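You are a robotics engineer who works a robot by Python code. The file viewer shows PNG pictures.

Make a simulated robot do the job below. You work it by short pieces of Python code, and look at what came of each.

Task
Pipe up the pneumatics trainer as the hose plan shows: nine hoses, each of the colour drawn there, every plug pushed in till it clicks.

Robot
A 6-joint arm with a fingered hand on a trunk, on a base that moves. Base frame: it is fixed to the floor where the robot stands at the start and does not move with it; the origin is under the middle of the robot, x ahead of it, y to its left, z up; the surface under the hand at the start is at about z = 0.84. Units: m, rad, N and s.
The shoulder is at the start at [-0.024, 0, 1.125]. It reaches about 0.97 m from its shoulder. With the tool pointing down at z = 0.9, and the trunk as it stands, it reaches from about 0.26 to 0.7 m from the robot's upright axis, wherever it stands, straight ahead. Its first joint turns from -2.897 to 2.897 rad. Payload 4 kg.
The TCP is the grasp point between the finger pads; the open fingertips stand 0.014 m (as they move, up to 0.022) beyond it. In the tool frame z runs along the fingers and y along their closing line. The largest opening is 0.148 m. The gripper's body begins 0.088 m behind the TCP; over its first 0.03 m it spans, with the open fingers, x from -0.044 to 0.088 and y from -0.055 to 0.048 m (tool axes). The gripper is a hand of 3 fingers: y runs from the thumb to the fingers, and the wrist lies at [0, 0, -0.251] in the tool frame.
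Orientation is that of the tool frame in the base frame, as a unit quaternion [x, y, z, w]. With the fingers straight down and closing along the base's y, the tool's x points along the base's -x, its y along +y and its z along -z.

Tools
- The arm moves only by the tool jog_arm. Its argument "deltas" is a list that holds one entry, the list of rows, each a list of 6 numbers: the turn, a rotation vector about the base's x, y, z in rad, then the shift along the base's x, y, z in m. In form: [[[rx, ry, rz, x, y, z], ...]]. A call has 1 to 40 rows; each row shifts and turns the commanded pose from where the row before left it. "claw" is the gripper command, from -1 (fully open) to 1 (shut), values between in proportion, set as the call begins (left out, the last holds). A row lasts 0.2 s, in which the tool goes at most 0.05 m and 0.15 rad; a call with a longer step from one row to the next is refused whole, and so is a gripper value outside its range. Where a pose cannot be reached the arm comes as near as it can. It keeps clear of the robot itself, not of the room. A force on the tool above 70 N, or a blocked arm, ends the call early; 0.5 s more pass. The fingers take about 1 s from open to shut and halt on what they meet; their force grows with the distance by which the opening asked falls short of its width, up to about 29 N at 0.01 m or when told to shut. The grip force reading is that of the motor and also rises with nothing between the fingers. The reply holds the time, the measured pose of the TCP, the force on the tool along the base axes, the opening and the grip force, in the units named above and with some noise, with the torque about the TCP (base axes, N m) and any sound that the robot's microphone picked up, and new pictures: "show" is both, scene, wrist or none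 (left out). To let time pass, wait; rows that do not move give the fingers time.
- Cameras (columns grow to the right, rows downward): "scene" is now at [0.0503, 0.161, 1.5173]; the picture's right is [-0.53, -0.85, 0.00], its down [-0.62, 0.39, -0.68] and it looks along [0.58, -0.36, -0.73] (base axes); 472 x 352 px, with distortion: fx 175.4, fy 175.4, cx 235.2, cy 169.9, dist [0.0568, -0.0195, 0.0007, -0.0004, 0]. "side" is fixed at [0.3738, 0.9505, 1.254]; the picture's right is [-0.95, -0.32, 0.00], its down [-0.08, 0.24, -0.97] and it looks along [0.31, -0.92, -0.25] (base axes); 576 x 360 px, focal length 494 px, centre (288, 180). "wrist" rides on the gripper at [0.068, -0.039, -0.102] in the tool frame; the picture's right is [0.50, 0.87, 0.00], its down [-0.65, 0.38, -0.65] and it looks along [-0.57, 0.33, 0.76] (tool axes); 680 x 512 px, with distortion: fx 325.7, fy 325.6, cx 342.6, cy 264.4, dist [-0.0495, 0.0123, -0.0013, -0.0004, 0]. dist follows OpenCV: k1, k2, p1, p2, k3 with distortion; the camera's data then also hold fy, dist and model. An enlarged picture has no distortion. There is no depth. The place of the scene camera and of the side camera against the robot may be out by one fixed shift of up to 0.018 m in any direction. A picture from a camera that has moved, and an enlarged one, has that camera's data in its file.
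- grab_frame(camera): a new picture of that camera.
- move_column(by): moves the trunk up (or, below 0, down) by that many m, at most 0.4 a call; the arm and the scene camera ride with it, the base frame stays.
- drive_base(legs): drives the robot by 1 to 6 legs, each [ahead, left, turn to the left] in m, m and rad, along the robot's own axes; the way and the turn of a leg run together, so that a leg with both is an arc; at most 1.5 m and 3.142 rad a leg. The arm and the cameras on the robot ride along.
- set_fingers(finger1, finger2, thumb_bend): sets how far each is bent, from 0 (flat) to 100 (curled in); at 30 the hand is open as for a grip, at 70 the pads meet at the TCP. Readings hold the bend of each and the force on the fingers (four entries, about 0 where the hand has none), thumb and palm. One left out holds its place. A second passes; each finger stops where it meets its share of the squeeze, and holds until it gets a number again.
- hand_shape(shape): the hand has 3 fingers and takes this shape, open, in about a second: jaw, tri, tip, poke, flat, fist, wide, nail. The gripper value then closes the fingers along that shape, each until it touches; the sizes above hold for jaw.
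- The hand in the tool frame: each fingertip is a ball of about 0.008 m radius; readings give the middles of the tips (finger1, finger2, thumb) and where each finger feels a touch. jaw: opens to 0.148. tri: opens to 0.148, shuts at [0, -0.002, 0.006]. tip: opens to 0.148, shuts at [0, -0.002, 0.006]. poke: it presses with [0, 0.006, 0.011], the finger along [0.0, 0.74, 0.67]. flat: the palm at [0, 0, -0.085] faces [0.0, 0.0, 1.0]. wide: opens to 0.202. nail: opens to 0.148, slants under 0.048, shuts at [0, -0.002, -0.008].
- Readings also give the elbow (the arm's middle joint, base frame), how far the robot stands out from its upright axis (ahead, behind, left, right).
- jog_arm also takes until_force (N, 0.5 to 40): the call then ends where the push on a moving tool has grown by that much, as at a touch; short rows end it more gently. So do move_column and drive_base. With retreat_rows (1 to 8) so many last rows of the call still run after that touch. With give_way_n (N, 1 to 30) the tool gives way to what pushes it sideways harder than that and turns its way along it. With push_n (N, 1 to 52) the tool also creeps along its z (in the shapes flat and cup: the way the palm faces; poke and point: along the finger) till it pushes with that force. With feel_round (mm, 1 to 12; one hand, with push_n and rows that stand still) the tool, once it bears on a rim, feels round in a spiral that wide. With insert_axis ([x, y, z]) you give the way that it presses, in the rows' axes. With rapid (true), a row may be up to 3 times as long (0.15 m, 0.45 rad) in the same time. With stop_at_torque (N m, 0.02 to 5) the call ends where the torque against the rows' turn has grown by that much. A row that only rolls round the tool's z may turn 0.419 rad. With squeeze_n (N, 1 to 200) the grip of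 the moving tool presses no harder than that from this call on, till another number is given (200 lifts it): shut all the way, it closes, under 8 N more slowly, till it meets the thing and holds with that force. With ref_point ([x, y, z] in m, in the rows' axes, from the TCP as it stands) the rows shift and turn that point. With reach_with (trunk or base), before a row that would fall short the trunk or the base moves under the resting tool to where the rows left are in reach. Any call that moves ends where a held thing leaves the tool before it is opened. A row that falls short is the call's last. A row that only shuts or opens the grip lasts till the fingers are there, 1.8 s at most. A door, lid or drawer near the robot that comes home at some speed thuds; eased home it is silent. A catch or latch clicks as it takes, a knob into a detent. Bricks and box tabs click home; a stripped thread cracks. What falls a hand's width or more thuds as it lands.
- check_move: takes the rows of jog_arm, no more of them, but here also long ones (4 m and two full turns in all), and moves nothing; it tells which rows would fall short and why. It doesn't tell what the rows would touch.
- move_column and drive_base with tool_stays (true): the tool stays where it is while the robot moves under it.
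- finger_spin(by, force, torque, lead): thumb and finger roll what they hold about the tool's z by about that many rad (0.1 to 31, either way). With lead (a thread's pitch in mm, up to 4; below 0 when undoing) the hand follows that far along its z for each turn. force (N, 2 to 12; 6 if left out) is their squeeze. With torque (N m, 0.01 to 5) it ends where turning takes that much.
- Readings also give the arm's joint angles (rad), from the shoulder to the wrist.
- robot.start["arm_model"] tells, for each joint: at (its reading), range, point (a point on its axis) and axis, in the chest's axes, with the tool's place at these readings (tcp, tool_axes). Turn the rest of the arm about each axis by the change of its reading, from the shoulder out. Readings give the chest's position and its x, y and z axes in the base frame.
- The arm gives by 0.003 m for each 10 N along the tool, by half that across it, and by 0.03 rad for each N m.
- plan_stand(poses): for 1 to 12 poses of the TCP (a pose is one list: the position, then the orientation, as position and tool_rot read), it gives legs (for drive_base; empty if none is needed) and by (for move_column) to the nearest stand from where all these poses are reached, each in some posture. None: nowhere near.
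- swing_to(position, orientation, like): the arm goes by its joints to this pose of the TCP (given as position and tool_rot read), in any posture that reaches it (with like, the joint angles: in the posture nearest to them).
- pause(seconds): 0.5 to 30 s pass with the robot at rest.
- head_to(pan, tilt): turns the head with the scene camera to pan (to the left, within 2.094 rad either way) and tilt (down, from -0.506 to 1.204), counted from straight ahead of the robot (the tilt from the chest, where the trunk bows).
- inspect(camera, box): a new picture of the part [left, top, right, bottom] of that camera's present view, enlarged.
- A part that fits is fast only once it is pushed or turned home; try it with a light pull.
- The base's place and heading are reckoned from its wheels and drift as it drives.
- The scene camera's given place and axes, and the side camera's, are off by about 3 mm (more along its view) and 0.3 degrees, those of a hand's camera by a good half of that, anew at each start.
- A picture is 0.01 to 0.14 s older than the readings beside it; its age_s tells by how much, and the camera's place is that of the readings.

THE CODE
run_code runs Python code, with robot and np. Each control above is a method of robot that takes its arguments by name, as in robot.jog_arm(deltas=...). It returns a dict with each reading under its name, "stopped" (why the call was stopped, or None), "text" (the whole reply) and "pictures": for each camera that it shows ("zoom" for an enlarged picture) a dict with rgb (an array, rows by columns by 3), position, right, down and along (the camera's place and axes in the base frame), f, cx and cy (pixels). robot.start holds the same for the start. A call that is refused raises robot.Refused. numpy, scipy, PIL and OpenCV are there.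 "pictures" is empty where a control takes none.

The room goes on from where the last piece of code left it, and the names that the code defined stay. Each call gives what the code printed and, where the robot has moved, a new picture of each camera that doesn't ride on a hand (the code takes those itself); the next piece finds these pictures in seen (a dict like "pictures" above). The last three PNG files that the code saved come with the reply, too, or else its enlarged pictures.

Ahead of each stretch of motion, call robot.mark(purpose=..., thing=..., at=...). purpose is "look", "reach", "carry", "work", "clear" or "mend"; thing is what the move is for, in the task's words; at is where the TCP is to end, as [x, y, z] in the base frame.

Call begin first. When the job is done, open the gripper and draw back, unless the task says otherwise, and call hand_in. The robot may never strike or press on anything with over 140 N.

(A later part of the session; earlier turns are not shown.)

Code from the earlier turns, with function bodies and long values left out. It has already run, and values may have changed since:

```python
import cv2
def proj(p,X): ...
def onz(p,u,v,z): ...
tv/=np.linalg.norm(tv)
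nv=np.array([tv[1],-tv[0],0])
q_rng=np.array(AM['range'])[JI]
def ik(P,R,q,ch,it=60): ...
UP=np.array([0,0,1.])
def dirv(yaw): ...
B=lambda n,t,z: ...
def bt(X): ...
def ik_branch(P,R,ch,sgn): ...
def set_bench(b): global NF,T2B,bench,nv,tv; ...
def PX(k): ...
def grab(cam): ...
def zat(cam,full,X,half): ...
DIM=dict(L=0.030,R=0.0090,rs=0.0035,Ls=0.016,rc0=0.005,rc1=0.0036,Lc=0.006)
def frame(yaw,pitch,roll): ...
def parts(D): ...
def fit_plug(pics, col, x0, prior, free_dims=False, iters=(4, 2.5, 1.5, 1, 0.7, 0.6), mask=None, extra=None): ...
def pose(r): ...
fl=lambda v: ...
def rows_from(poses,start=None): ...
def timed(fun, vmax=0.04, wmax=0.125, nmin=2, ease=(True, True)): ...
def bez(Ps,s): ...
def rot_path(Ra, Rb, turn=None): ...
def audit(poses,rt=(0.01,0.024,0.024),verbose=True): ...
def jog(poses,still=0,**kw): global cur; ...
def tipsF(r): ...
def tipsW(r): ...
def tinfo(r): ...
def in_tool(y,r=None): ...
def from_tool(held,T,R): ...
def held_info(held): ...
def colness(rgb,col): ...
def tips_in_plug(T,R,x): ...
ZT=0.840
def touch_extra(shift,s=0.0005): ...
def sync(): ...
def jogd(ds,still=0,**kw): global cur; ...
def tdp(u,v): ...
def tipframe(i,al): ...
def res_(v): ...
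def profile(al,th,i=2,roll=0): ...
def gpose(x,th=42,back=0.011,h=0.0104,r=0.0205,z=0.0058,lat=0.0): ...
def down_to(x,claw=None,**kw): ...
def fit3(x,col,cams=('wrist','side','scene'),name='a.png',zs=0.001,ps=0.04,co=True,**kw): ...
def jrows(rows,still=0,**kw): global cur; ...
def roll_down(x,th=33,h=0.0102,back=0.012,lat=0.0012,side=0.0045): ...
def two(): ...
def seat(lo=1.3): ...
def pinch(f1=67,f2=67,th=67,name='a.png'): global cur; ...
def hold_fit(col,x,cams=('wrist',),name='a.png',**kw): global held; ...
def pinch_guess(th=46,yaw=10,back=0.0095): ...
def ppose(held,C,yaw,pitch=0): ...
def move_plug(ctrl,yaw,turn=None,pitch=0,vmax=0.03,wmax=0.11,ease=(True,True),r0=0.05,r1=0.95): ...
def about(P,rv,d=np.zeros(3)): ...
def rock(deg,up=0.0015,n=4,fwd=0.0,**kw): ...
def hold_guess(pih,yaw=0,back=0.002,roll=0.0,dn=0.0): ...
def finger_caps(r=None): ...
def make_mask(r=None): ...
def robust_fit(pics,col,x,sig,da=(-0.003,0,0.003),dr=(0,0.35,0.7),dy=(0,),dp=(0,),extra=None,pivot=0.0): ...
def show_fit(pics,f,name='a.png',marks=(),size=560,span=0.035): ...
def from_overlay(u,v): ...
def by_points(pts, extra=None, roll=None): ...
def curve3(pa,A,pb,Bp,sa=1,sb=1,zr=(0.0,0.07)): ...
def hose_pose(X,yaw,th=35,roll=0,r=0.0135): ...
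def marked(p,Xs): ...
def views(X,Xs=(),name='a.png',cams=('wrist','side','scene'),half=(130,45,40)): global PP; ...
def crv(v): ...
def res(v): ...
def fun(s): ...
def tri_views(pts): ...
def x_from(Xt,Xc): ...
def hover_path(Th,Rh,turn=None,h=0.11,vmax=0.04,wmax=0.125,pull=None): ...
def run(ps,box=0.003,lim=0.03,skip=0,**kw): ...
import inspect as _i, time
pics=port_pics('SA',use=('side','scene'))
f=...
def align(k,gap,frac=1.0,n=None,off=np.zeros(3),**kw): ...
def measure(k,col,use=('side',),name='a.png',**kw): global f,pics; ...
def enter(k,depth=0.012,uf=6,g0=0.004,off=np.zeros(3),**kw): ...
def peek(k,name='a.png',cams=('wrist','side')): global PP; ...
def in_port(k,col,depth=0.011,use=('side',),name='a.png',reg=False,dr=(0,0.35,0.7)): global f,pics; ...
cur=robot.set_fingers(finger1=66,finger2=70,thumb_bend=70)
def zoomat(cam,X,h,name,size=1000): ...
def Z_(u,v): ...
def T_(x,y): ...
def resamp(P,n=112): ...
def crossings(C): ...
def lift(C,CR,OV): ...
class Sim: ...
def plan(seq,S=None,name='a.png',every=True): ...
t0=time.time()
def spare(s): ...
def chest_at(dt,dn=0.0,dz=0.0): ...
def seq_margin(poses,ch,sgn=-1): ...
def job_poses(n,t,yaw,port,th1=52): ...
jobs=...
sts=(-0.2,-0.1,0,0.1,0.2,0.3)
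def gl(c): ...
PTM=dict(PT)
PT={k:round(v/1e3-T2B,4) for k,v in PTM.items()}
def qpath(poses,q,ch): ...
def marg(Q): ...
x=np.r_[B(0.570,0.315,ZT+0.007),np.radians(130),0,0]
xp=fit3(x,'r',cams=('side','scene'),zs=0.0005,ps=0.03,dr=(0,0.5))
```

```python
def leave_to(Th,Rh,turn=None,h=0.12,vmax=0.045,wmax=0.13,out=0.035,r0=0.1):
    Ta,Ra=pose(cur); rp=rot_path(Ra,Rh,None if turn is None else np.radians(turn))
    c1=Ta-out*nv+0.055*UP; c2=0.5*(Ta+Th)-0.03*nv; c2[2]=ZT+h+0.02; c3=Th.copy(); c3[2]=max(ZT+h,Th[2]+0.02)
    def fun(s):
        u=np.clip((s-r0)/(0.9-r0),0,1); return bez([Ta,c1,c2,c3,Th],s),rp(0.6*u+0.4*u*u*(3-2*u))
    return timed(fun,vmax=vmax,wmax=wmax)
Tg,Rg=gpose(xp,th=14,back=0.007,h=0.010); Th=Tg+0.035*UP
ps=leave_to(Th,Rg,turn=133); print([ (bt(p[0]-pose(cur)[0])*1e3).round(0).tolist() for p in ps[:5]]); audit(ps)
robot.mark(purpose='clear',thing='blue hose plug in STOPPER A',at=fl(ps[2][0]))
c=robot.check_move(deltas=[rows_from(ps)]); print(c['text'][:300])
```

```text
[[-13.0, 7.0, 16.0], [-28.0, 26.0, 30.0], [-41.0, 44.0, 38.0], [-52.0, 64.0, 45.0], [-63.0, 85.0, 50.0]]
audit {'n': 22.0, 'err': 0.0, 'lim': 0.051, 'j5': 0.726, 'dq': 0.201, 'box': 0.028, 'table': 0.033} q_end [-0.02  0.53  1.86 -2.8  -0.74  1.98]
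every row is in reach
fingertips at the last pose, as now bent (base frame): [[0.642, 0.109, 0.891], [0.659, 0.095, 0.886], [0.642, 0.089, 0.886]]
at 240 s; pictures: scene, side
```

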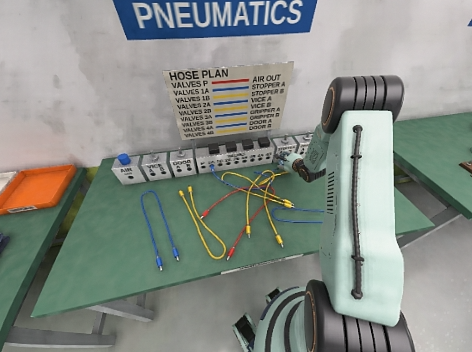

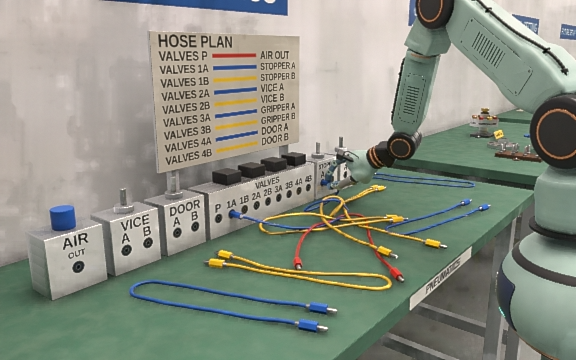

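```python
def release(back=0.014,up=0.022,side=0.0,claw=0.66):
    T,R=pose(cur); robot.mark(purpose='clear',thing='plug seated in its port',at=fl(T-(back+0.004)*nv+up*UP+side*tv))
    jogd([(-4,0,0.5),(-back*400,side*200,up*350),(-back*600,side*800,up*650)],claw=claw)
def fly(Th,Rh,turn=None,h=0.13,vmax=0.045,wmax=0.13,thing='plug',go=True,**kw):
    Ta,Ra=pose(cur); rp=rot_path(Ra,Rh,None if turn is None else np.radians(turn))
    c1=Ta+0.15*(Th-Ta)-0.015*nv; c1[2]=max(Ta[2],ZT+h); c3=Th.copy(); c3[2]=max(ZT+h,Th[2]+0.02)
    def fun(s):
        u=np.clip(s/0.9,0,1); return bez([Ta,c1,c3,Th],s),rp(0.6*u+0.4*u*u*(3-2*u))
    ps=timed(fun,vmax=vmax,wmax=wmax)
    if not go: audit(ps); return ps
    robot.mark(purpose='reach',thing=thing,at=fl(Th)); return run(ps,**kw)
release()
fly(Th,Rg,turn=133,thing='red hose plug',lim=0.02)
y=fit3(xp.copy(),'r',cams=('wrist','side'),co=False,zs=0.0005,ps=0.03,dr=(0,))
```

```text
t 241.1 stopped None TCP [ 0.7573 -0.0998  0.9145] F [-0.  -0.8  0.3] q [ 0.8   0.68  2.03 -0.64 -0.76  1.38]
  bend [63.0, 63.0, 63.0] ff [0.1, 0.0, 0.0, 0.0, 0.0, 0.0] gf 0.1 tips [[0.0179, 0.0104, 0.0058], [-0.0191, 0.0103, 0.0049], [-0.0003, -0.0216, 0.0058]]
  >> joints allow a turn about the tool's z of: [1.571, -4.363]
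  moved [-13.3   0.1  23.8]
audit {'n': 21.0, 'err': 0.0, 'lim': 0.052, 'j5': 0.728, 'dq': 0.208, 'box': 0.033, 'table': 0.033} q_end [-0.02  0.53  1.87 -2.8  -0.73  1.98]
t 245.8 stopped None TCP [0.5683 0.3188 0.8925] F [-0.4  0.3 -0.1] q [-0.02  0.53  1.86 -2.8  -0.73  1.99]
  bend [63.0, 63.0, 63.0] ff [0.1, 0.1, 0.1, 0.1, 0.0, 0.0] gf 0.1 tips [[0.0178, 0.0111, 0.0062], [-0.0184, 0.0104, 0.0051], [-0.0003, -0.0216, 0.0058]]
  >> joints allow a turn about the tool's z of: [1.047, -4.887]
  miss mm [ 1.   1.  -0.6] mrad [-3.8  1.7 -2.9]
plug [0.5684 0.3163 0.8473] [133.1   2.4  -0.6] [117, 109] 0.3
at 246 s; pictures: scene, side, a.png
```

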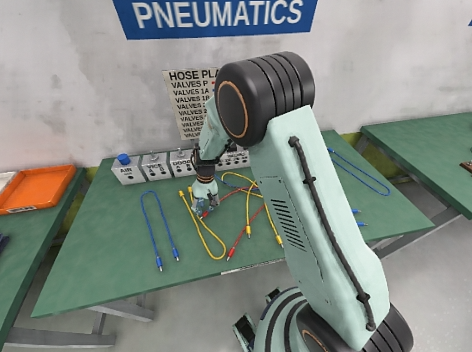

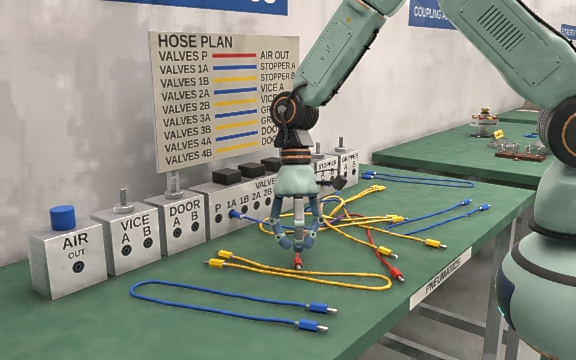

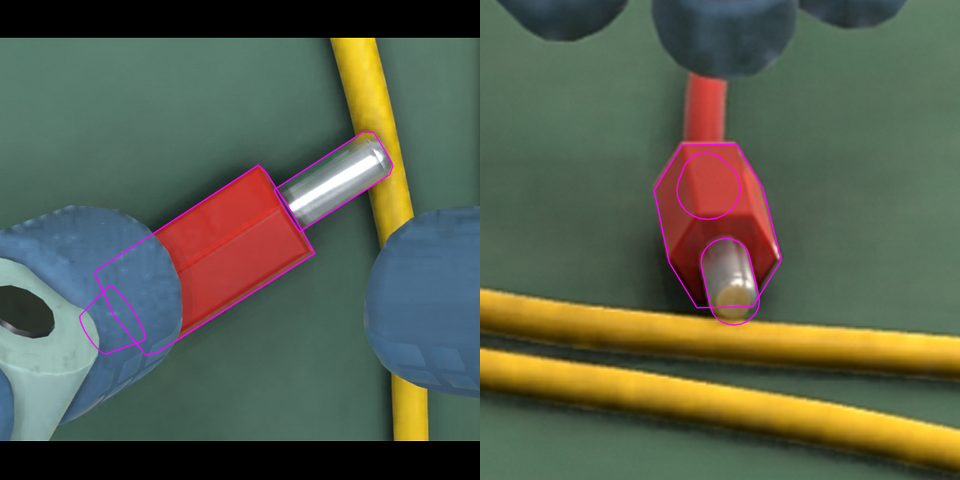

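```python
xp=y.copy(); a=dirv(xp[3])
T1,R1=gpose(xp,th=14,back=0.006,h=0.0148); Ta,Ra=pose(cur)
robot.mark(purpose='reach',thing='red hose plug',at=fl(T1-0.011*a))
ps=[(Ta+(T1-Ta)*s,R1) for s in (0.4,0.75,0.93,1.0)]+[(T1-d*a,R1) for d in (0.002,0.005,0.008,0.011)]
jog(ps); sync(); tinfo(cur)
x=xp.copy(); x[:3]-=0.007*a; x[4]=0; x[2]=ZT+0.007
y=fit3(x,'r',cams=('wrist','side'),co=False,zs=0.0005,ps=0.05,dr=(0,),da=(-0.004,0,0.004,0.007)); print(tips_in_plug(*pose(cur),np.r_[y[:5],0]).round(1).tolist(),((tipsW(cur)[:,2]-ZT)*1e3).round(1))
```

```text
t 247.7 stopped None TCP [0.5746 0.309  0.8636] F [-0.2 -0.2  0.7] q [-0.    0.6   1.85 -2.78 -0.69  1.94]
  bend [63.0, 63.0, 63.0] ff [0.0, 0.0, 0.0, 0.0, 0.0, 0.0] gf 0.0 tips [[0.0178, 0.0111, 0.0062], [-0.0184, 0.0104, 0.0051], [-0.0003, -0.0216, 0.0058]]
  >> joints allow a turn about the tool's z of: [1.047, -4.887]
  miss mm [ 0.4 -1.2  0.7] mrad [-3.   2.7  6.5]
plug [0.5699 0.3141 0.8482] [131.6  -0.2  -1.1] [117, 57] 0.27
[[16.0, -0.9, 14.0], [-14.5, -19.2, 7.3], [-15.7, 17.5, 6.7]] [22.1 15.5 14.8]
at 248 s; pictures: scene, side, a.png
```

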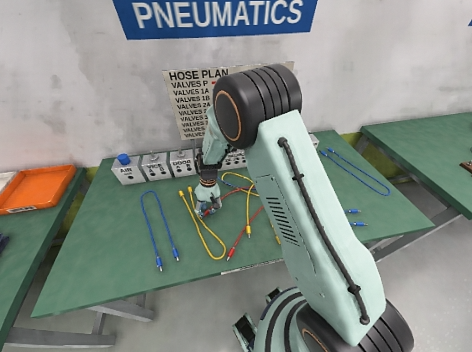

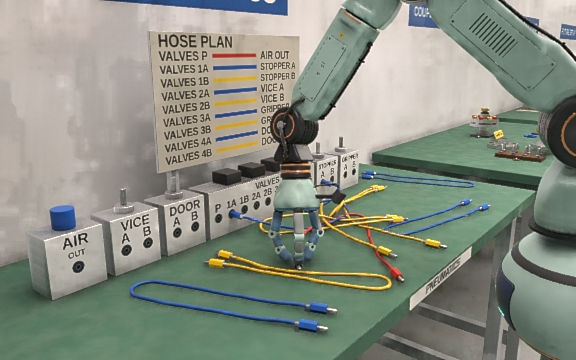

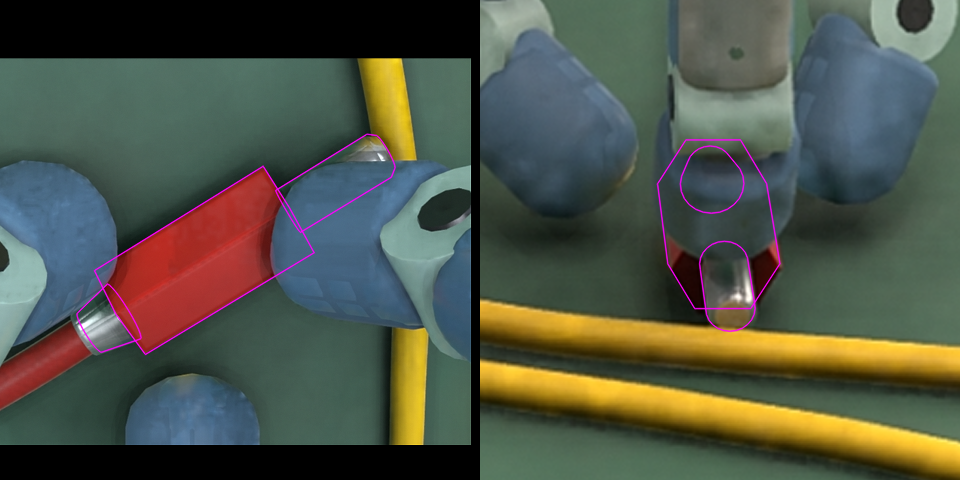

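```python
a=dirv(y[3]); ab=bt(a)
jogd([tuple(-1.5*ab+[0,0,-1.0]),tuple(-3*ab)])
x=y.copy(); x[:3]-=0.004*a; x[4]=0; x[2]=ZT+0.007
y=fit3(x,'r',cams=('wrist','side'),co=False,zs=0.0004,ps=0.02,dr=(0,),da=(-0.003,0,0.003)); print(tips_in_plug(*pose(cur),np.r_[y[:5],0]).round(1).tolist(),((tipsW(cur)[:,2]-ZT)*1e3).round(1))
```

```text
t 248.6 stopped None TCP [0.5773 0.3057 0.8606] F [-0.2  1.1  2.2] q [ 0.01  0.6   1.84 -2.79 -0.7   1.93]
  bend [63.0, 63.0, 63.0] ff [2.9, 0.0, 0.0, 0.0, 0.0, 0.0] gf 0.1 tips [[0.0186, 0.0111, 0.0058], [-0.0184, 0.0104, 0.0051], [-0.0003, -0.0216, 0.0058]]
  >> touch: [[0.0174, 0.0102, 0.0138], -, -]
  >> joints allow a turn about the tool's z of: [1.047, -4.887]
  touch f1 [20.2 -0.1 13.8] h 12.1
  moved [ 3.3 -2.4 -0.8]
plug [0.5711 0.3137 0.8481] [132.9   1.2   3.2] [122, 60] 0.35
[[13.6, -1.0, 13.9], [-17.8, -19.1, 6.7], [-18.2, 17.6, 5.9]] [22.  14.7 14. ]
at 249 s; pictures: scene, side, a.png
```

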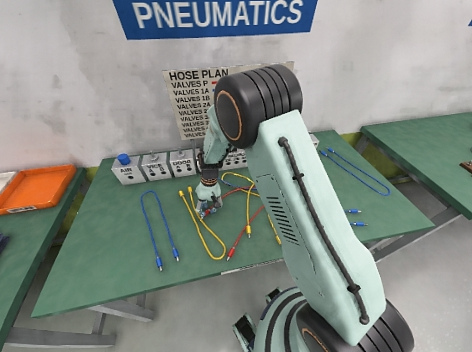

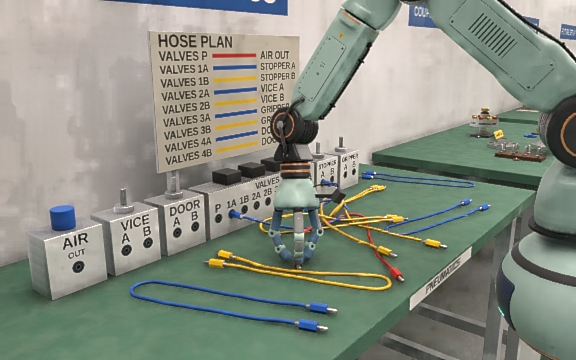

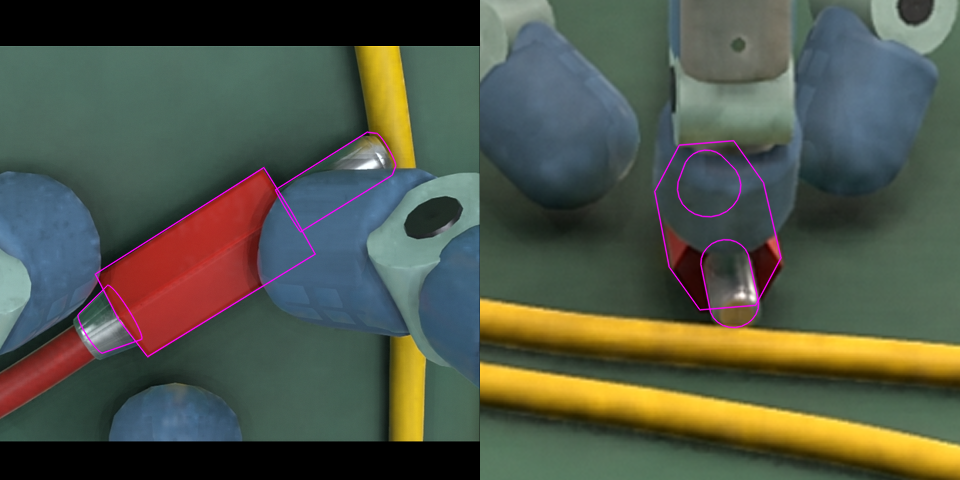

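```python
p_,uv_,_=from_overlay(388,150); Xh=onz(p_,uv_[0],uv_[1],ZT+0.003); p_,uv_,_=from_overlay(372,80); Xh2=onz(p_,uv_[0],uv_[1],ZT+0.003)
xp=y.copy(); a=dirv(xp[3]); l=np.cross(UP,a); print('hose pts',[(round((X-xp[:3])@a*1e3,1),round((X-xp[:3])@l*1e3,1)) for X in (Xh,Xh2)])
Tg,Rg=gpose(xp,th=14,back=0.0078,h=0.0099); Ta,Ra=pose(cur)
T1=Ta+0.4*(Tg-Ta); T1[2]=Ta[2]+0.0012; T2=Ta+0.95*(Tg-Ta); T2[2]=Ta[2]+0.0005
jog([(T1,Rg),(T2,Rg),(Tg+0.002*UP,Rg),(Tg,Rg)]); sync(); tinfo(cur)
x=xp.copy(); x[4]=-0.15; x[2]=ZT+0.009
y=fit3(x,'r',cams=('wrist','side'),co=False,zs=0.001,ps=0.1,dr=(0,),da=(0,)); print(tips_in_plug(*pose(cur),np.r_[y[:5],0]).round(1).tolist(),((tipsW(cur)[:,2]-ZT)*1e3).round(1))
```

```text
hose pts [(np.float64(31.4), np.float64(-3.5)), (np.float64(33.5), np.float64(7.4))]
t 249.5 stopped None TCP [0.5702 0.3139 0.8588] F [-0.2  0.9  4.1] q [-0.01  0.6   1.87 -2.78 -0.66  1.94]
  bend [63.0, 63.0, 63.0] ff [3.3, 0.0, 0.0, 0.1, 0.2, 0.0] gf 0.0 tips [[0.0179, 0.01, 0.0059], [-0.0184, 0.0104, 0.0051], [-0.0003, -0.0216, 0.0058]]
  >> touch: [[0.0153, 0.0087, 0.0125], -, -]
  >> joints allow a turn about the tool's z of: [1.047, -4.887]
  miss mm [-0.4 -0.3  0.8] mrad [-1.6 -4.2 -1.4]
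  touch f1 [17.6  0.1 12.5] h 10.6
plug [0.5697 0.3146 0.8502] [131.3 -12.2   4.9] [108, 29] 0.3
[[20.2, 0.2, 7.5], [-9.8, -19.1, 0.9], [-11.0, 17.6, -0.0]] [17.7 11.1 10.2]
at 249 s; pictures: scene, side, a.png
```

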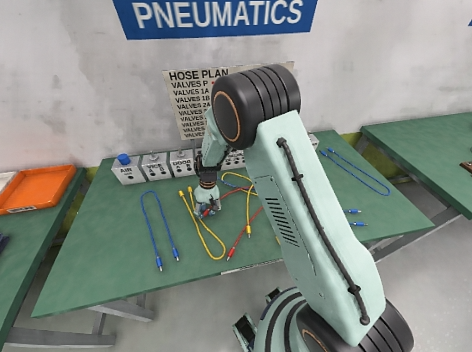

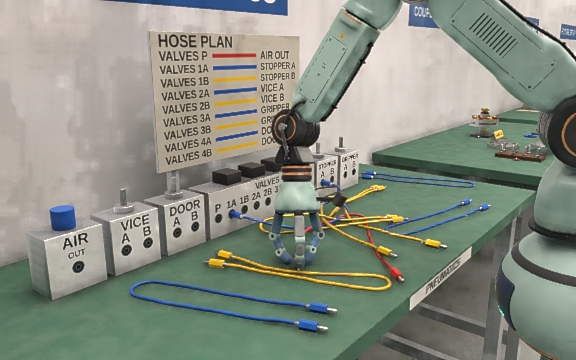

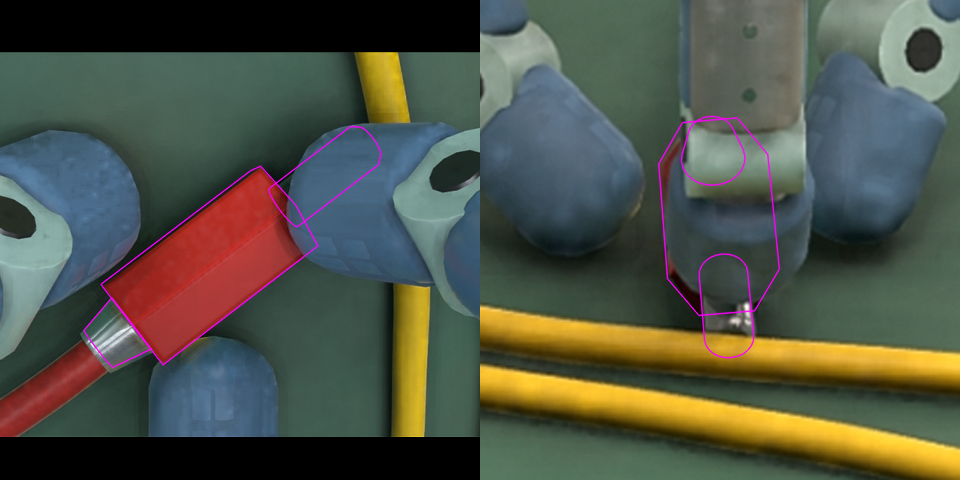

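```python
xp=y.copy()
jog([],still=3,claw=0.86,squeeze_n=3); tinfo(cur); sync(); print(tips_in_plug(*pose(cur),np.r_[xp[:5],0]).round(1).tolist(),((tipsW(cur)[:,2]-ZT)*1e3).round(1))
y=fit3(xp.copy(),'r',cams=('wrist','side'),co=False,zs=0.001,ps=0.1,dr=(0,0.3),da=(0,)); print(tips_in_plug(*pose(cur),np.r_[y[:5],0]).round(1).tolist())
```

```text
t 250.6 stopped None TCP [0.5702 0.3138 0.8586] F [-0.8  1.1  2.5] q [-0.01  0.6   1.87 -2.77 -0.66  1.94]
  bend [63.0, 65.0, 66.0] ff [4.8, 2.3, 0.1, 0.0, 2.6, 0.1] gf 2.7 tips [[0.0179, 0.01, 0.0059], [-0.0147, 0.0089, 0.0061], [0.0001, -0.0165, 0.0058]]
  >> mean force: [-0.46, 0.39, 2.58]
  >> touch: [[0.0153, 0.0089, 0.0118], [-0.0114, 0.0034, 0.0049], [-0.0034, -0.0102, 0.0052]]
  >> joints allow a turn about the tool's z of: [1.047, -4.887]
  touch f1 [17.7 -0.1 11.8] h 11.4
  touch f2 [-8.2 -8.6  4.9] h 11.9
  touch th [-8.   7.1  5.2] h 11.6
[[20.0, 0.4, 7.3], [-7.5, -15.8, 0.3], [-8.2, 13.6, 0.5]] [17.5 10.5 10.7]
plug [0.5703 0.3149 0.8507] [132.4 -13.3   4.7] [90, 31] 0.3
[[20.2, 0.6, 6.8], [-7.6, -15.0, -0.2], [-7.8, 14.4, -0.0]]
at 251 s; pictures: scene, side, a.png
```

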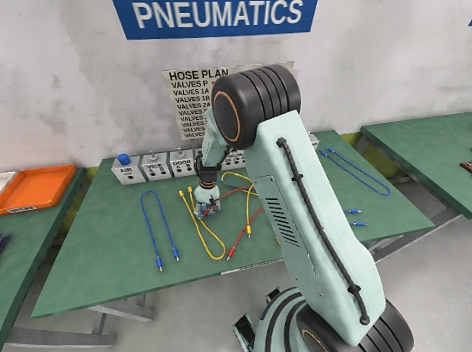

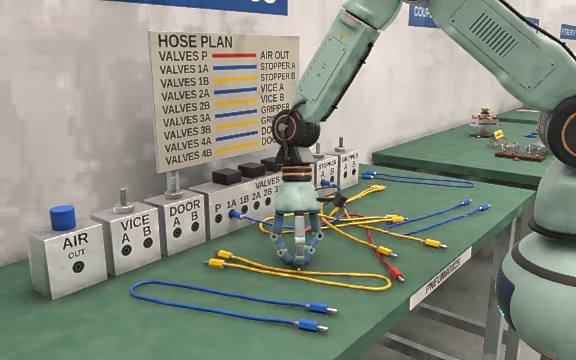

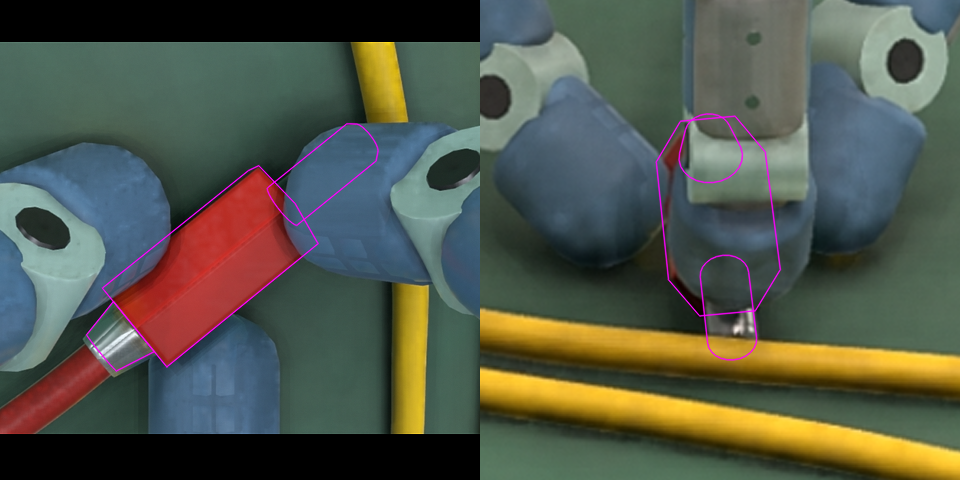

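```python
xp=y.copy()
rock(34,up=0.0015,n=5)
y=fit3(xp.copy(),'r',cams=('wrist','side'),co=False,zs=0.002,ps=0.15,dr=(0,0.3),da=(0,)); print(tips_in_plug(*pose(cur),np.r_[y[:5],0]).round(1).tolist()); held=in_tool(y); held_info(held)
```

```text
audit {'n': 5.0, 'err': 0.0, 'lim': 0.213, 'j5': 0.766, 'dq': 0.142, 'box': 0.064, 'table': -0.001} q_end [ 0.21  0.85  1.59 -2.4  -1.23  1.52]
t 252.1 stopped None TCP [0.5741 0.3091 0.8612] F [ 0.9 -0.5 -0.4] q [ 0.21  0.86  1.59 -2.4  -1.23  1.52]
  bend [66.0, 65.0, 66.0] ff [0.1, 2.5, 0.0, 0.1, 2.6, 0.0] gf 3.2 tips [[0.0138, 0.0082, 0.0036], [-0.0147, 0.0089, 0.0061], [0.0007, -0.0155, 0.0058]]
  >> touch: [-, [-0.0109, 0.0041, 0.005], [-0.0016, -0.0098, 0.0051]]
  >> joints allow a turn about the tool's z of: [1.396, -4.538]
  miss mm [-0.2 -1.2 -1.2] mrad [ 3.2 -3.9  4.9]
  touch f2 [-7.4 -9.   5. ] h 12.4
  touch th [-6.3  7.7  5.1] h 13.1
[[16.1, -0.2, 3.6], [-8.3, -15.1, 6.1], [-7.1, 13.8, 5.8]] h [32.2 12.7 13.5]
plug [0.5724 0.3134 0.8559] [129.2 -21.4  -7.7] [33, 56] 0.52
[[9.2, 0.3, 16.3], [-4.3, -15.6, -3.2], [-5.6, 13.2, -2.4]]
held c [-2.2  0.2  7.8] pitch-in-hand 20.8 yaw -3.2
   f2 touch in plug [-3.9 -9.  -4.8] tip [ -2.9 -14.9  -6.6]
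   th touch in plug [-4.3  7.5 -2.1] tip [-4.3 13.7 -2.5]
at 252 s; pictures: scene, side, a.png
```

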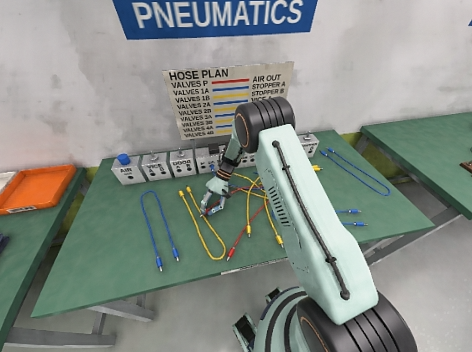

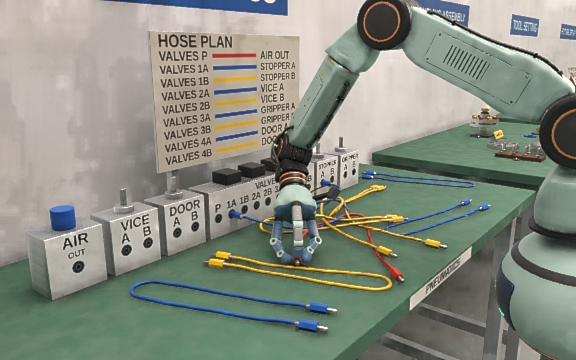

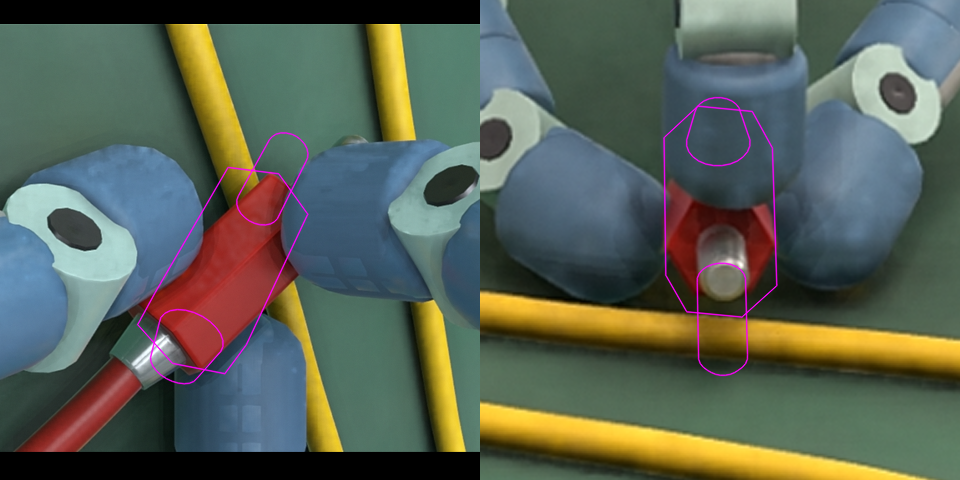

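```python
def hold_search(col,cams=('wrist','side'),pihs=(30,42,54),name='a.png',back=0.008,rolls=(0,0.5)):
    global held,f,pics
    sync(); T,R=pose(cur); best=None
    x=from_tool(hold_guess(42,0,back),T,R); a=frame(*x[3:])[:,0]
    pics=[zat(c,grab(c),np.array([x[:3]-0.025*a,x[:3]+0.035*a]) if c=='wrist' else x[:3],{'scene':36,'side':40,'wrist':70}[c]) for c in cams]
    for p_ in pihs:
        x=from_tool(hold_guess(p_,0,back),T,R); x[5]=0
        g=robust_fit(pics,col,x,(.003,.003,.003,.12,.12,.3),da=(-0.003,0,0.003),dr=rolls,extra=touch_extra(np.zeros(3),0.0015)); sc=sum(g['n'])*max(0.02,0.62-g['rms'])
        if best is None or sc>best[0]: best=(sc,g)
    f=best[1]; show_fit(pics,f,name); held=in_tool(f['x']); held_info(in_tool(np.r_[f['x'][:5],0])); return f['x'].copy()
y=hold_search('r')
```

```text
plug [0.5678 0.3199 0.8578] [130.2   8.3   0.2] [52, 74] 0.36
held c [ 4.4 -0.8 12.3] pitch-in-hand 50.6 yaw -2.7
   f2 touch in plug [-13.4  -8.8  -1.8] tip [-13.1 -14.9  -3.2]
   th touch in plug [-13.3   7.9  -1.2] tip [-13.8  14.   -2.3]
at 252 s; pictures: a.png
```

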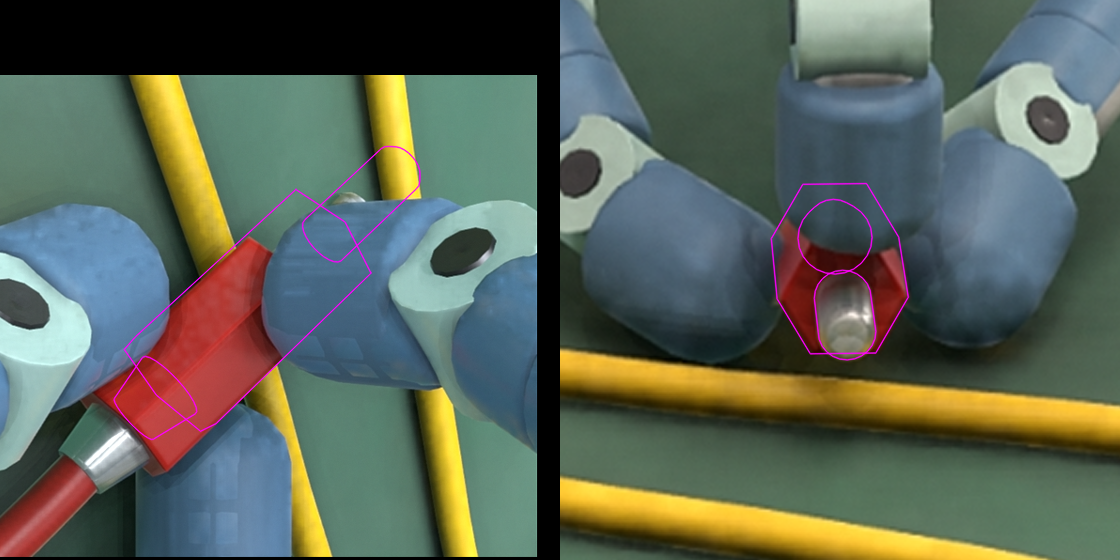

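```python
def classes(rgb,col):
    im=rgb.astype(np.float32)+1; r,g,b=im[...,0],im[...,1],im[...,2]; mx=im.max(2); mn=im.min(2); sat=(mx-mn)/mx
    C=colness(rgb,col)>0.45
    fing=(~C)&(b>g*1.08)&(b>r*1.25)&(sat<0.62)
    green=(~C)&(g>r*1.15)&(g>b*1.1)&(mx<135)
    mint=(~C)&(~green)&(~fing)&(g>r*1.1)&(g>=b*0.98)
    other=(~C)&(~fing)&(~green)&(~mint)&(sat>0.55)
    gray=~(C|fing|green|mint|other)
    return C,fing|mint,green|other,gray
def region_fit(pics,col,x0,sig,extra=None,iters=14,pop=60,seed=0,w=None):
    pre=[]; P_=parts(DIM); ks=list(P_)
    for p in pics:
        ppm=p['f']/((x0[:3]-p['position'])@p['along'])*1e-3; s=3.0/ppm; c=proj(p,x0[:3])[0]; n=270
        M=np.array([[s,0,n/2-s*(c[0]-.5)],[0,s,n/2-s*(c[1]-.5)]]); im=cv2.warpAffine(cv2.GaussianBlur(p['rgb'],(0,0),max(0.3,0.3/s)),M,(n,n),flags=cv2.INTER_LINEAR); ok=cv2.warpAffine(np.ones(p['rgb'].shape[:2],np.uint8),M,(n,n))>0
        C,Fi,G,Gy=classes(im,col); lut=np.zeros((n,n,4),np.float32)
        lut[...,1]=C*1.0-G*1.0-Gy*0.6; lut[...,2]=-C*0.5-G*1.0+Gy*0.25; lut[...,3]=-C*0.7-G*1.0+Gy*0.5; lut*=ok[...,None]
        pre.append((p,s,c,n,lut.reshape(-1,4),np.arange(n*n)))
    def sc(v):
        F=frame(*v[3:]); tot=0
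        for j,(p,s,c,n,lut,ar) in enumerate(pre):
            lab=np.zeros((n,n),np.uint8); front=(p['position']-v[:3])@F[:,0]>0
            for k in ([ks[2],ks[0],ks[1]] if front else [ks[1],ks[0],ks[2]]):
                u=(proj(p,v[:3]+P_[k]@F.T)-c)*s+n/2; cv2.fillConvexPoly(lab,(cv2.convexHull(u.astype(np.float32))*16).astype(np.int32),ks.index(k)+1,8,4)
            l=lab.ravel(); i=np.flatnonzero(l); tot+=lut[i,l[i]].sum()/9*(1 if w is None else w[j])
        pr=np.sum(((v-x0)/sig)**2)+(0 if extra is None else np.sum(extra(v[:3],F)**2))
        return tot-2.0*pr
    g=np.random.default_rng(seed); mu=x0.copy(); Cv=np.diag(np.array(sig)**2); best=(-1e9,None)
    for it in range(iters):
        V=g.multivariate_normal(mu,Cv,pop*(3 if it==0 else 1)); s_=np.array([sc(v) for v in V]); o=np.argsort(-s_)[:pop//4]
        if s_[o[0]]>best[0]: best=(s_[o[0]],V[o[0]].copy())
        d=V[o]-mu; Cv=0.5*Cv+0.5*d.T@d/len(o); mu=V[o].mean(0)
    return (mu if sc(mu)>best[0] else best[1]),best[0]
print(list(parts(DIM)))
def refine(pics,col,x,extra=None,sig=(.001,.001,.001,.05,.05,.25)):
    return fit_plug(pics,col,x,np.array(sig),iters=(1.5,1,0.7,0.5),extra=extra,mask=make_mask())
def hold_search(col,cams=('wrist','side'),pih=40,name='a.png',back=0.008,x0=None,sig=(.004,.004,.004,.15,.25,.4)):
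    global held,f,pics
    sync(); T,R=pose(cur); x=from_tool(hold_guess(pih,0,back),T,R) if x0 is None else x0.copy(); a=frame(*x[3:])[:,0]
    if x0 is None: x[5]=0.25
    pics=[zat(c,grab(c),np.array([x[:3]-0.025*a,x[:3]+0.035*a]) if c=='wrist' else x[:3],{'scene':36,'side':40,'wrist':70}[c]) for c in cams]
    ex=touch_extra(np.zeros(3),0.002); x1,s_=region_fit(pics,col,x,np.array(sig),extra=ex); print('region',bt(x1[:3]),np.degrees(x1[3:]).round(1),round(s_))
    f=refine(pics,col,x1,ex); show_fit(pics,f,name); held=in_tool(f['x']); held_info(in_tool(np.r_[f['x'][:5],0])); return f['x'].copy()
t0=time.time(); y=hold_search('r'); print(time.time()-t0)
```

```text
['body', 'stem', 'cone']
Traceback (most recent call last):
  File "code197", line 43, in <module>
    t0=time.time(); y=hold_search('r'); print(time.time()-t0)
                      ~~~~~~~~~~~^^^^^
  File "code197", line 41, in hold_search
    ex=touch_extra(np.zeros(3),0.002); x1,s_=region_fit(pics,col,x,np.array(sig),extra=ex); print('region',bt(x1[:3]),np.degrees(x1[3:]).round(1),round(s_))
                                             ~~~~~~~~~~^^^^^^^^^^^^^^^^^^^^^^^^^^^^^^^^^^^
  File "code197", line 16, in region_fit
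    lut[...,1]=C*1.0-G*1.0-Gy*0.6; lut[...,2]=-C*0.5-G*1.0+Gy*0.25; lut[...,3]=-C*0.7-G*1.0+Gy*0.5; lut*=ok[...,None]
                                              ^^
TypeError: The numpy boolean negative, the `-` operator, is not supported, use the `~` operator or the logical_not function instead.
at 252 s; pictures: 1331_zoom.png, 1333_zoom.png
```

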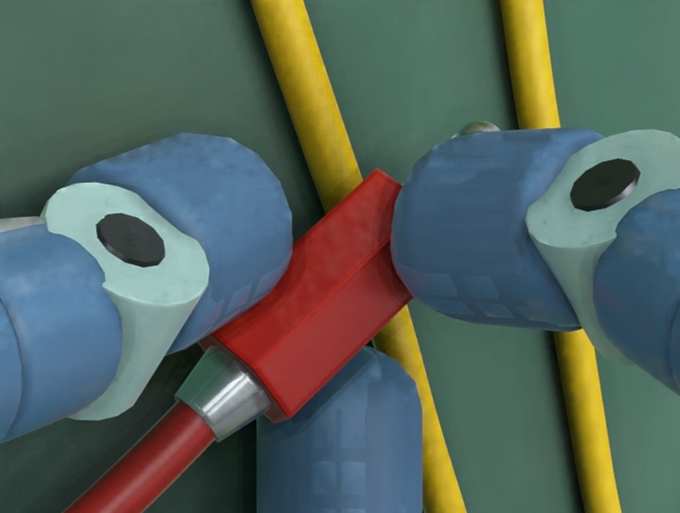

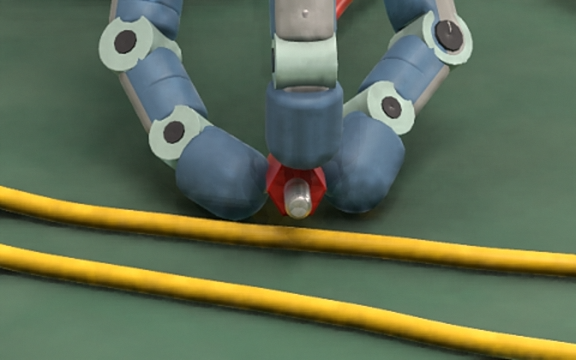

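```python
src=_i.getsource(region_fit).replace("C,Fi,G,Gy=classes(im,col);","C,Fi,G,Gy=[m.astype(np.float32) for m in classes(im,col)];").replace("lut[...,2]=-C*0.5-G*1.0+Gy*0.25; lut[...,3]=-C*0.7-G*1.0+Gy*0.5","lut[...,2]=-C*0.5-G*0.7+Gy*0.25; lut[...,3]=-C*0.7-G*0.2+Gy*0.5")
SRC={'region_fit':src}; exec(src)
t0=time.time(); y=hold_search('r'); print(time.time()-t0)
```

```text
region [0.5732 0.3142 0.8555] [131.5   6.5   3.9] 369
plug [0.5732 0.3137 0.8552] [131.    6.1  10.5] [64, 70] 0.46
held c [-3.  -0.6  8. ] pitch-in-hand 48.3 yaw -1.9
   f2 touch in plug [-5.  -8.6 -0.7] tip [ -4.7 -14.7  -2. ]
   th touch in plug [-4.7  8.1 -0.1] tip [-5.  14.2 -1.2]
10.007967710494995
at 252 s; pictures: a.png
```

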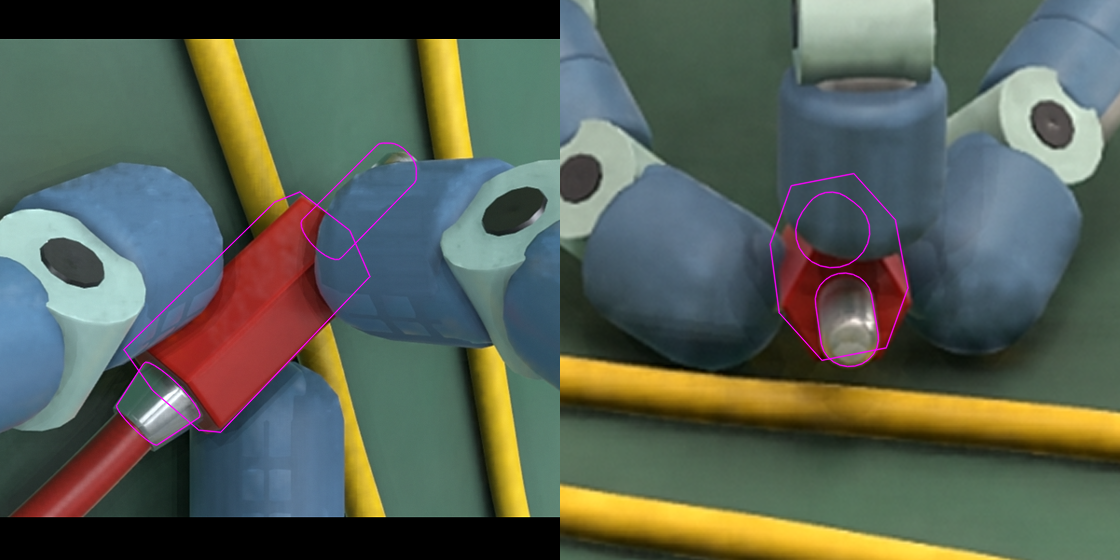

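```python
T,R=pose(cur); robot.mark(purpose='carry',thing='red hose plug to VALVES P',at=fl(T+0.02*UP))
jogd([(0,0,1),(0.5,0,3),(1,0,6),(2,0,9)],claw=0.87,squeeze_n=9); print(tipsF(cur).round(1).tolist())
y=hold_search('r',pih=36,back=0.005)
```

```text
t 253.3 stopped None TCP [0.5777 0.3106 0.8806] F [ 0.3 -0.6 -0.2] q [ 0.21  0.83  1.58 -2.41 -1.26  1.54]
  bend [67.0, 66.0, 66.0] ff [2.6, 5.3, 0.0, 0.0, 4.9, 0.0] gf 6.3 tips [[0.0131, 0.0072, 0.0049], [-0.0139, 0.0076, 0.0065], [0.0001, -0.014, 0.0064]]
  >> touch: [[0.0111, 0.0053, 0.0119], [-0.0103, 0.004, 0.0055], [-0.0023, -0.0091, 0.0036]]
  >> joints allow a turn about the tool's z of: [1.396, -4.538]
  touch f1 [12.3  1.  11.9] h 41.8
  touch f2 [-6.9 -8.6  5.5] h 31.8
  touch th [-6.5  6.7  3.6] h 33.3
  moved [ 3.5 -0.2 17.4]
[[14.9, 0.3, 4.9], [-8.2, -13.5, 6.5], [-6.9, 12.2, 6.4]]
region [0.5768 0.3137 0.8729] [133.6   7.9   4.8] 342
plug [0.5766 0.313  0.8732] [132.5   6.2   9.4] [66, 69] 0.41
held c [-2.7 -0.1  7.4] pitch-in-hand 48.2 yaw -0.3
   f1 touch in plug [14.2  1.2  6.6] tip [11.5  0.6 13.6]
   f2 touch in plug [-4.4 -8.5 -1.4] tip [ -4.6 -13.4  -3. ]
   th touch in plug [-5.4  6.9  0.2] tip [-3.8 12.3 -2.1]
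at 253 s; pictures: scene, side, a.png
```

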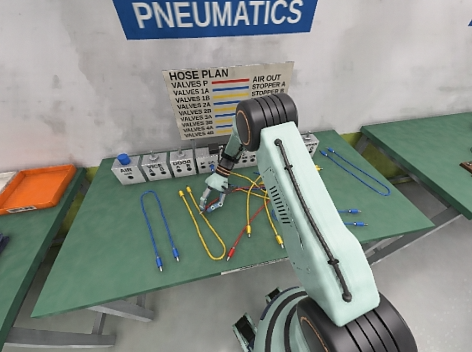

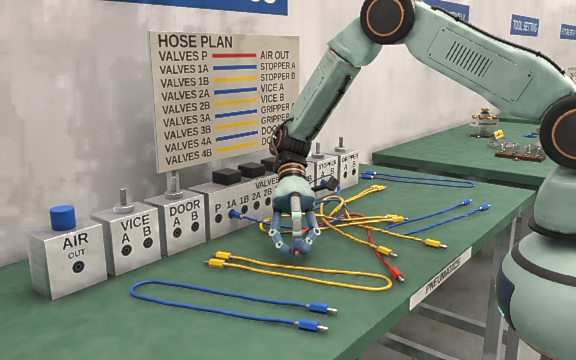

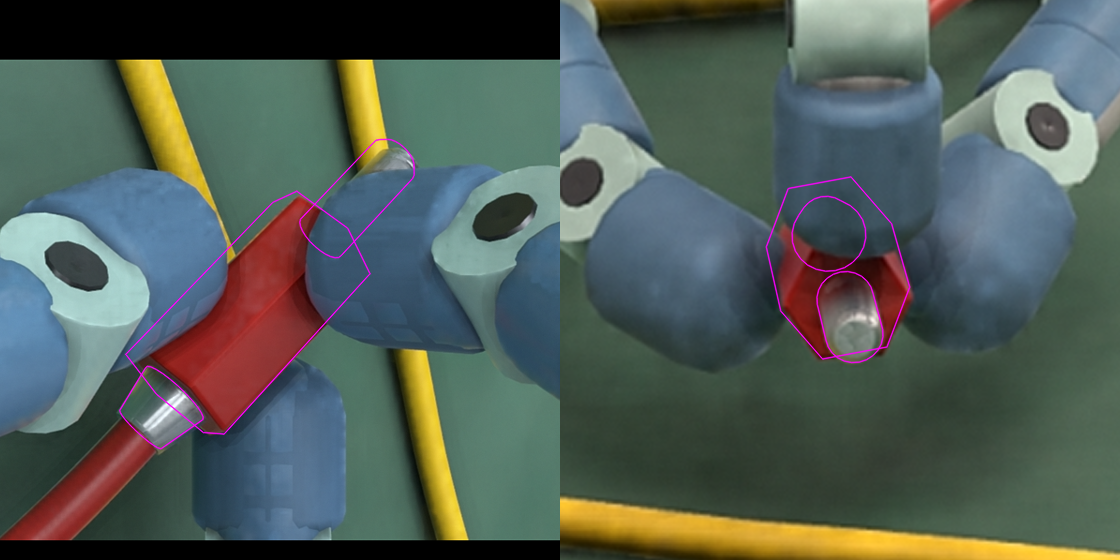

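```python
jogd([(2,0,1),(3,0,2),(4,0,2)],still=1,claw=0.88,squeeze_n=16); print(tipsF(cur).round(1).tolist())
y=hold_search('r',pih=38,back=0.005)
```

```text
t 254.2 stopped None TCP [0.5865 0.3096 0.8857] F [ 0.3 -0.7 -0.8] q [ 0.22  0.83  1.55 -2.42 -1.29  1.56]
  bend [68.0, 66.0, 66.0] ff [7.1, 9.6, 0.0, 0.0, 8.9, 0.0] gf 11.0 tips [[0.0122, 0.007, 0.004], [-0.013, 0.0081, 0.0049], [0.0002, -0.0141, 0.0048]]
  >> touch: [[0.0098, 0.0042, 0.0122], [-0.01, 0.0058, 0.0052], [-0.0014, -0.0092, 0.004]]
  >> joints allow a turn about the tool's z of: [1.396, -4.538]
  touch f1 [10.6  1.3 12.2] h 45.4
  touch f2 [ -5.8 -10.    5.2] h 38.0
  touch th [-5.8  7.3  4. ] h 38.7
  moved [ 8.3 -0.9  6.1]
[[14.1, 0.0, 4.0], [-7.2, -13.5, 4.9], [-6.9, 12.3, 4.8]]
region [0.5858 0.3132 0.8793] [133.3   3.5  -1.4] 343
plug [0.5857 0.3128 0.8793] [131.6   5.2   0.6] [79, 58] 0.44
held c [-2.7 -1.2  7.4] pitch-in-hand 47.2 yaw -1.3
   f1 touch in plug [13.   2.8  5.5] tip [10.   1.5 13.9]
   f2 touch in plug [-3.5 -8.9 -0.5] tip [ -4.7 -12.4  -1.2]
   th touch in plug [-4.7  8.4  0.4] tip [-5.1 13.4 -1. ]
at 254 s; pictures: scene, side, a.png
```

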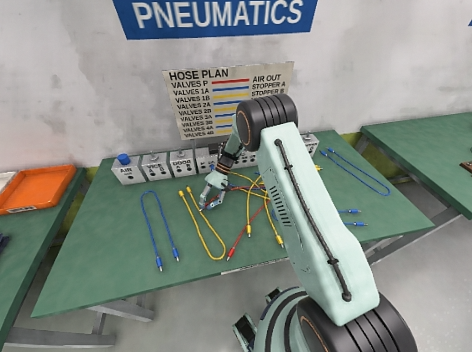

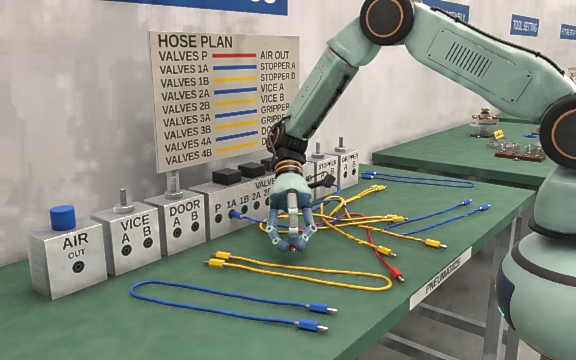

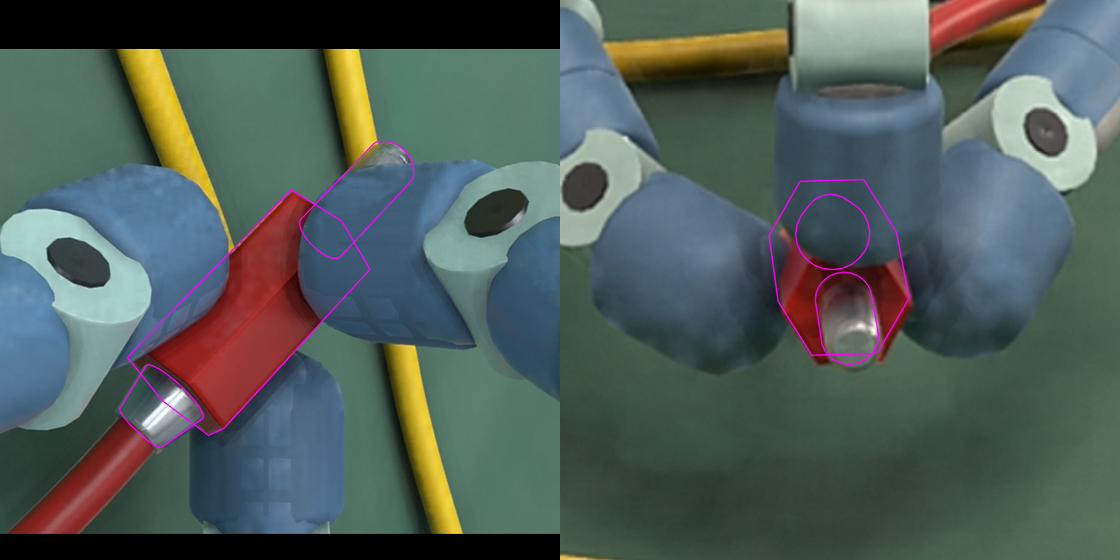

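```python
def reach_ahead(y):
    F=frame(y[3],y[4],0)
    for A,Bq,r in finger_caps(): print((F.T@(A-y[:3])*1e3).round(1),(F.T@(Bq-y[:3])*1e3).round(1),r)
reach_ahead(y)
```

```text
[12.   1.6 16.4] [14.4  1.7 35.3] 0.0112
[14.4  1.7 35.3] [12.3  1.6 73.2] 0.011
[ -6.2 -15.2  -1.9] [-19.7 -27.8   2.7] 0.0112
[-19.7 -27.8   2.7] [-48.3 -48.3  16.2] 0.011
[-6.7 16.2 -1.6] [-20.8  28.2   2.8] 0.0112
[-20.8  28.2   2.8] [-50.5  48.6  16. ] 0.011
at 254 s; pictures: none, as the robot has not moved
```

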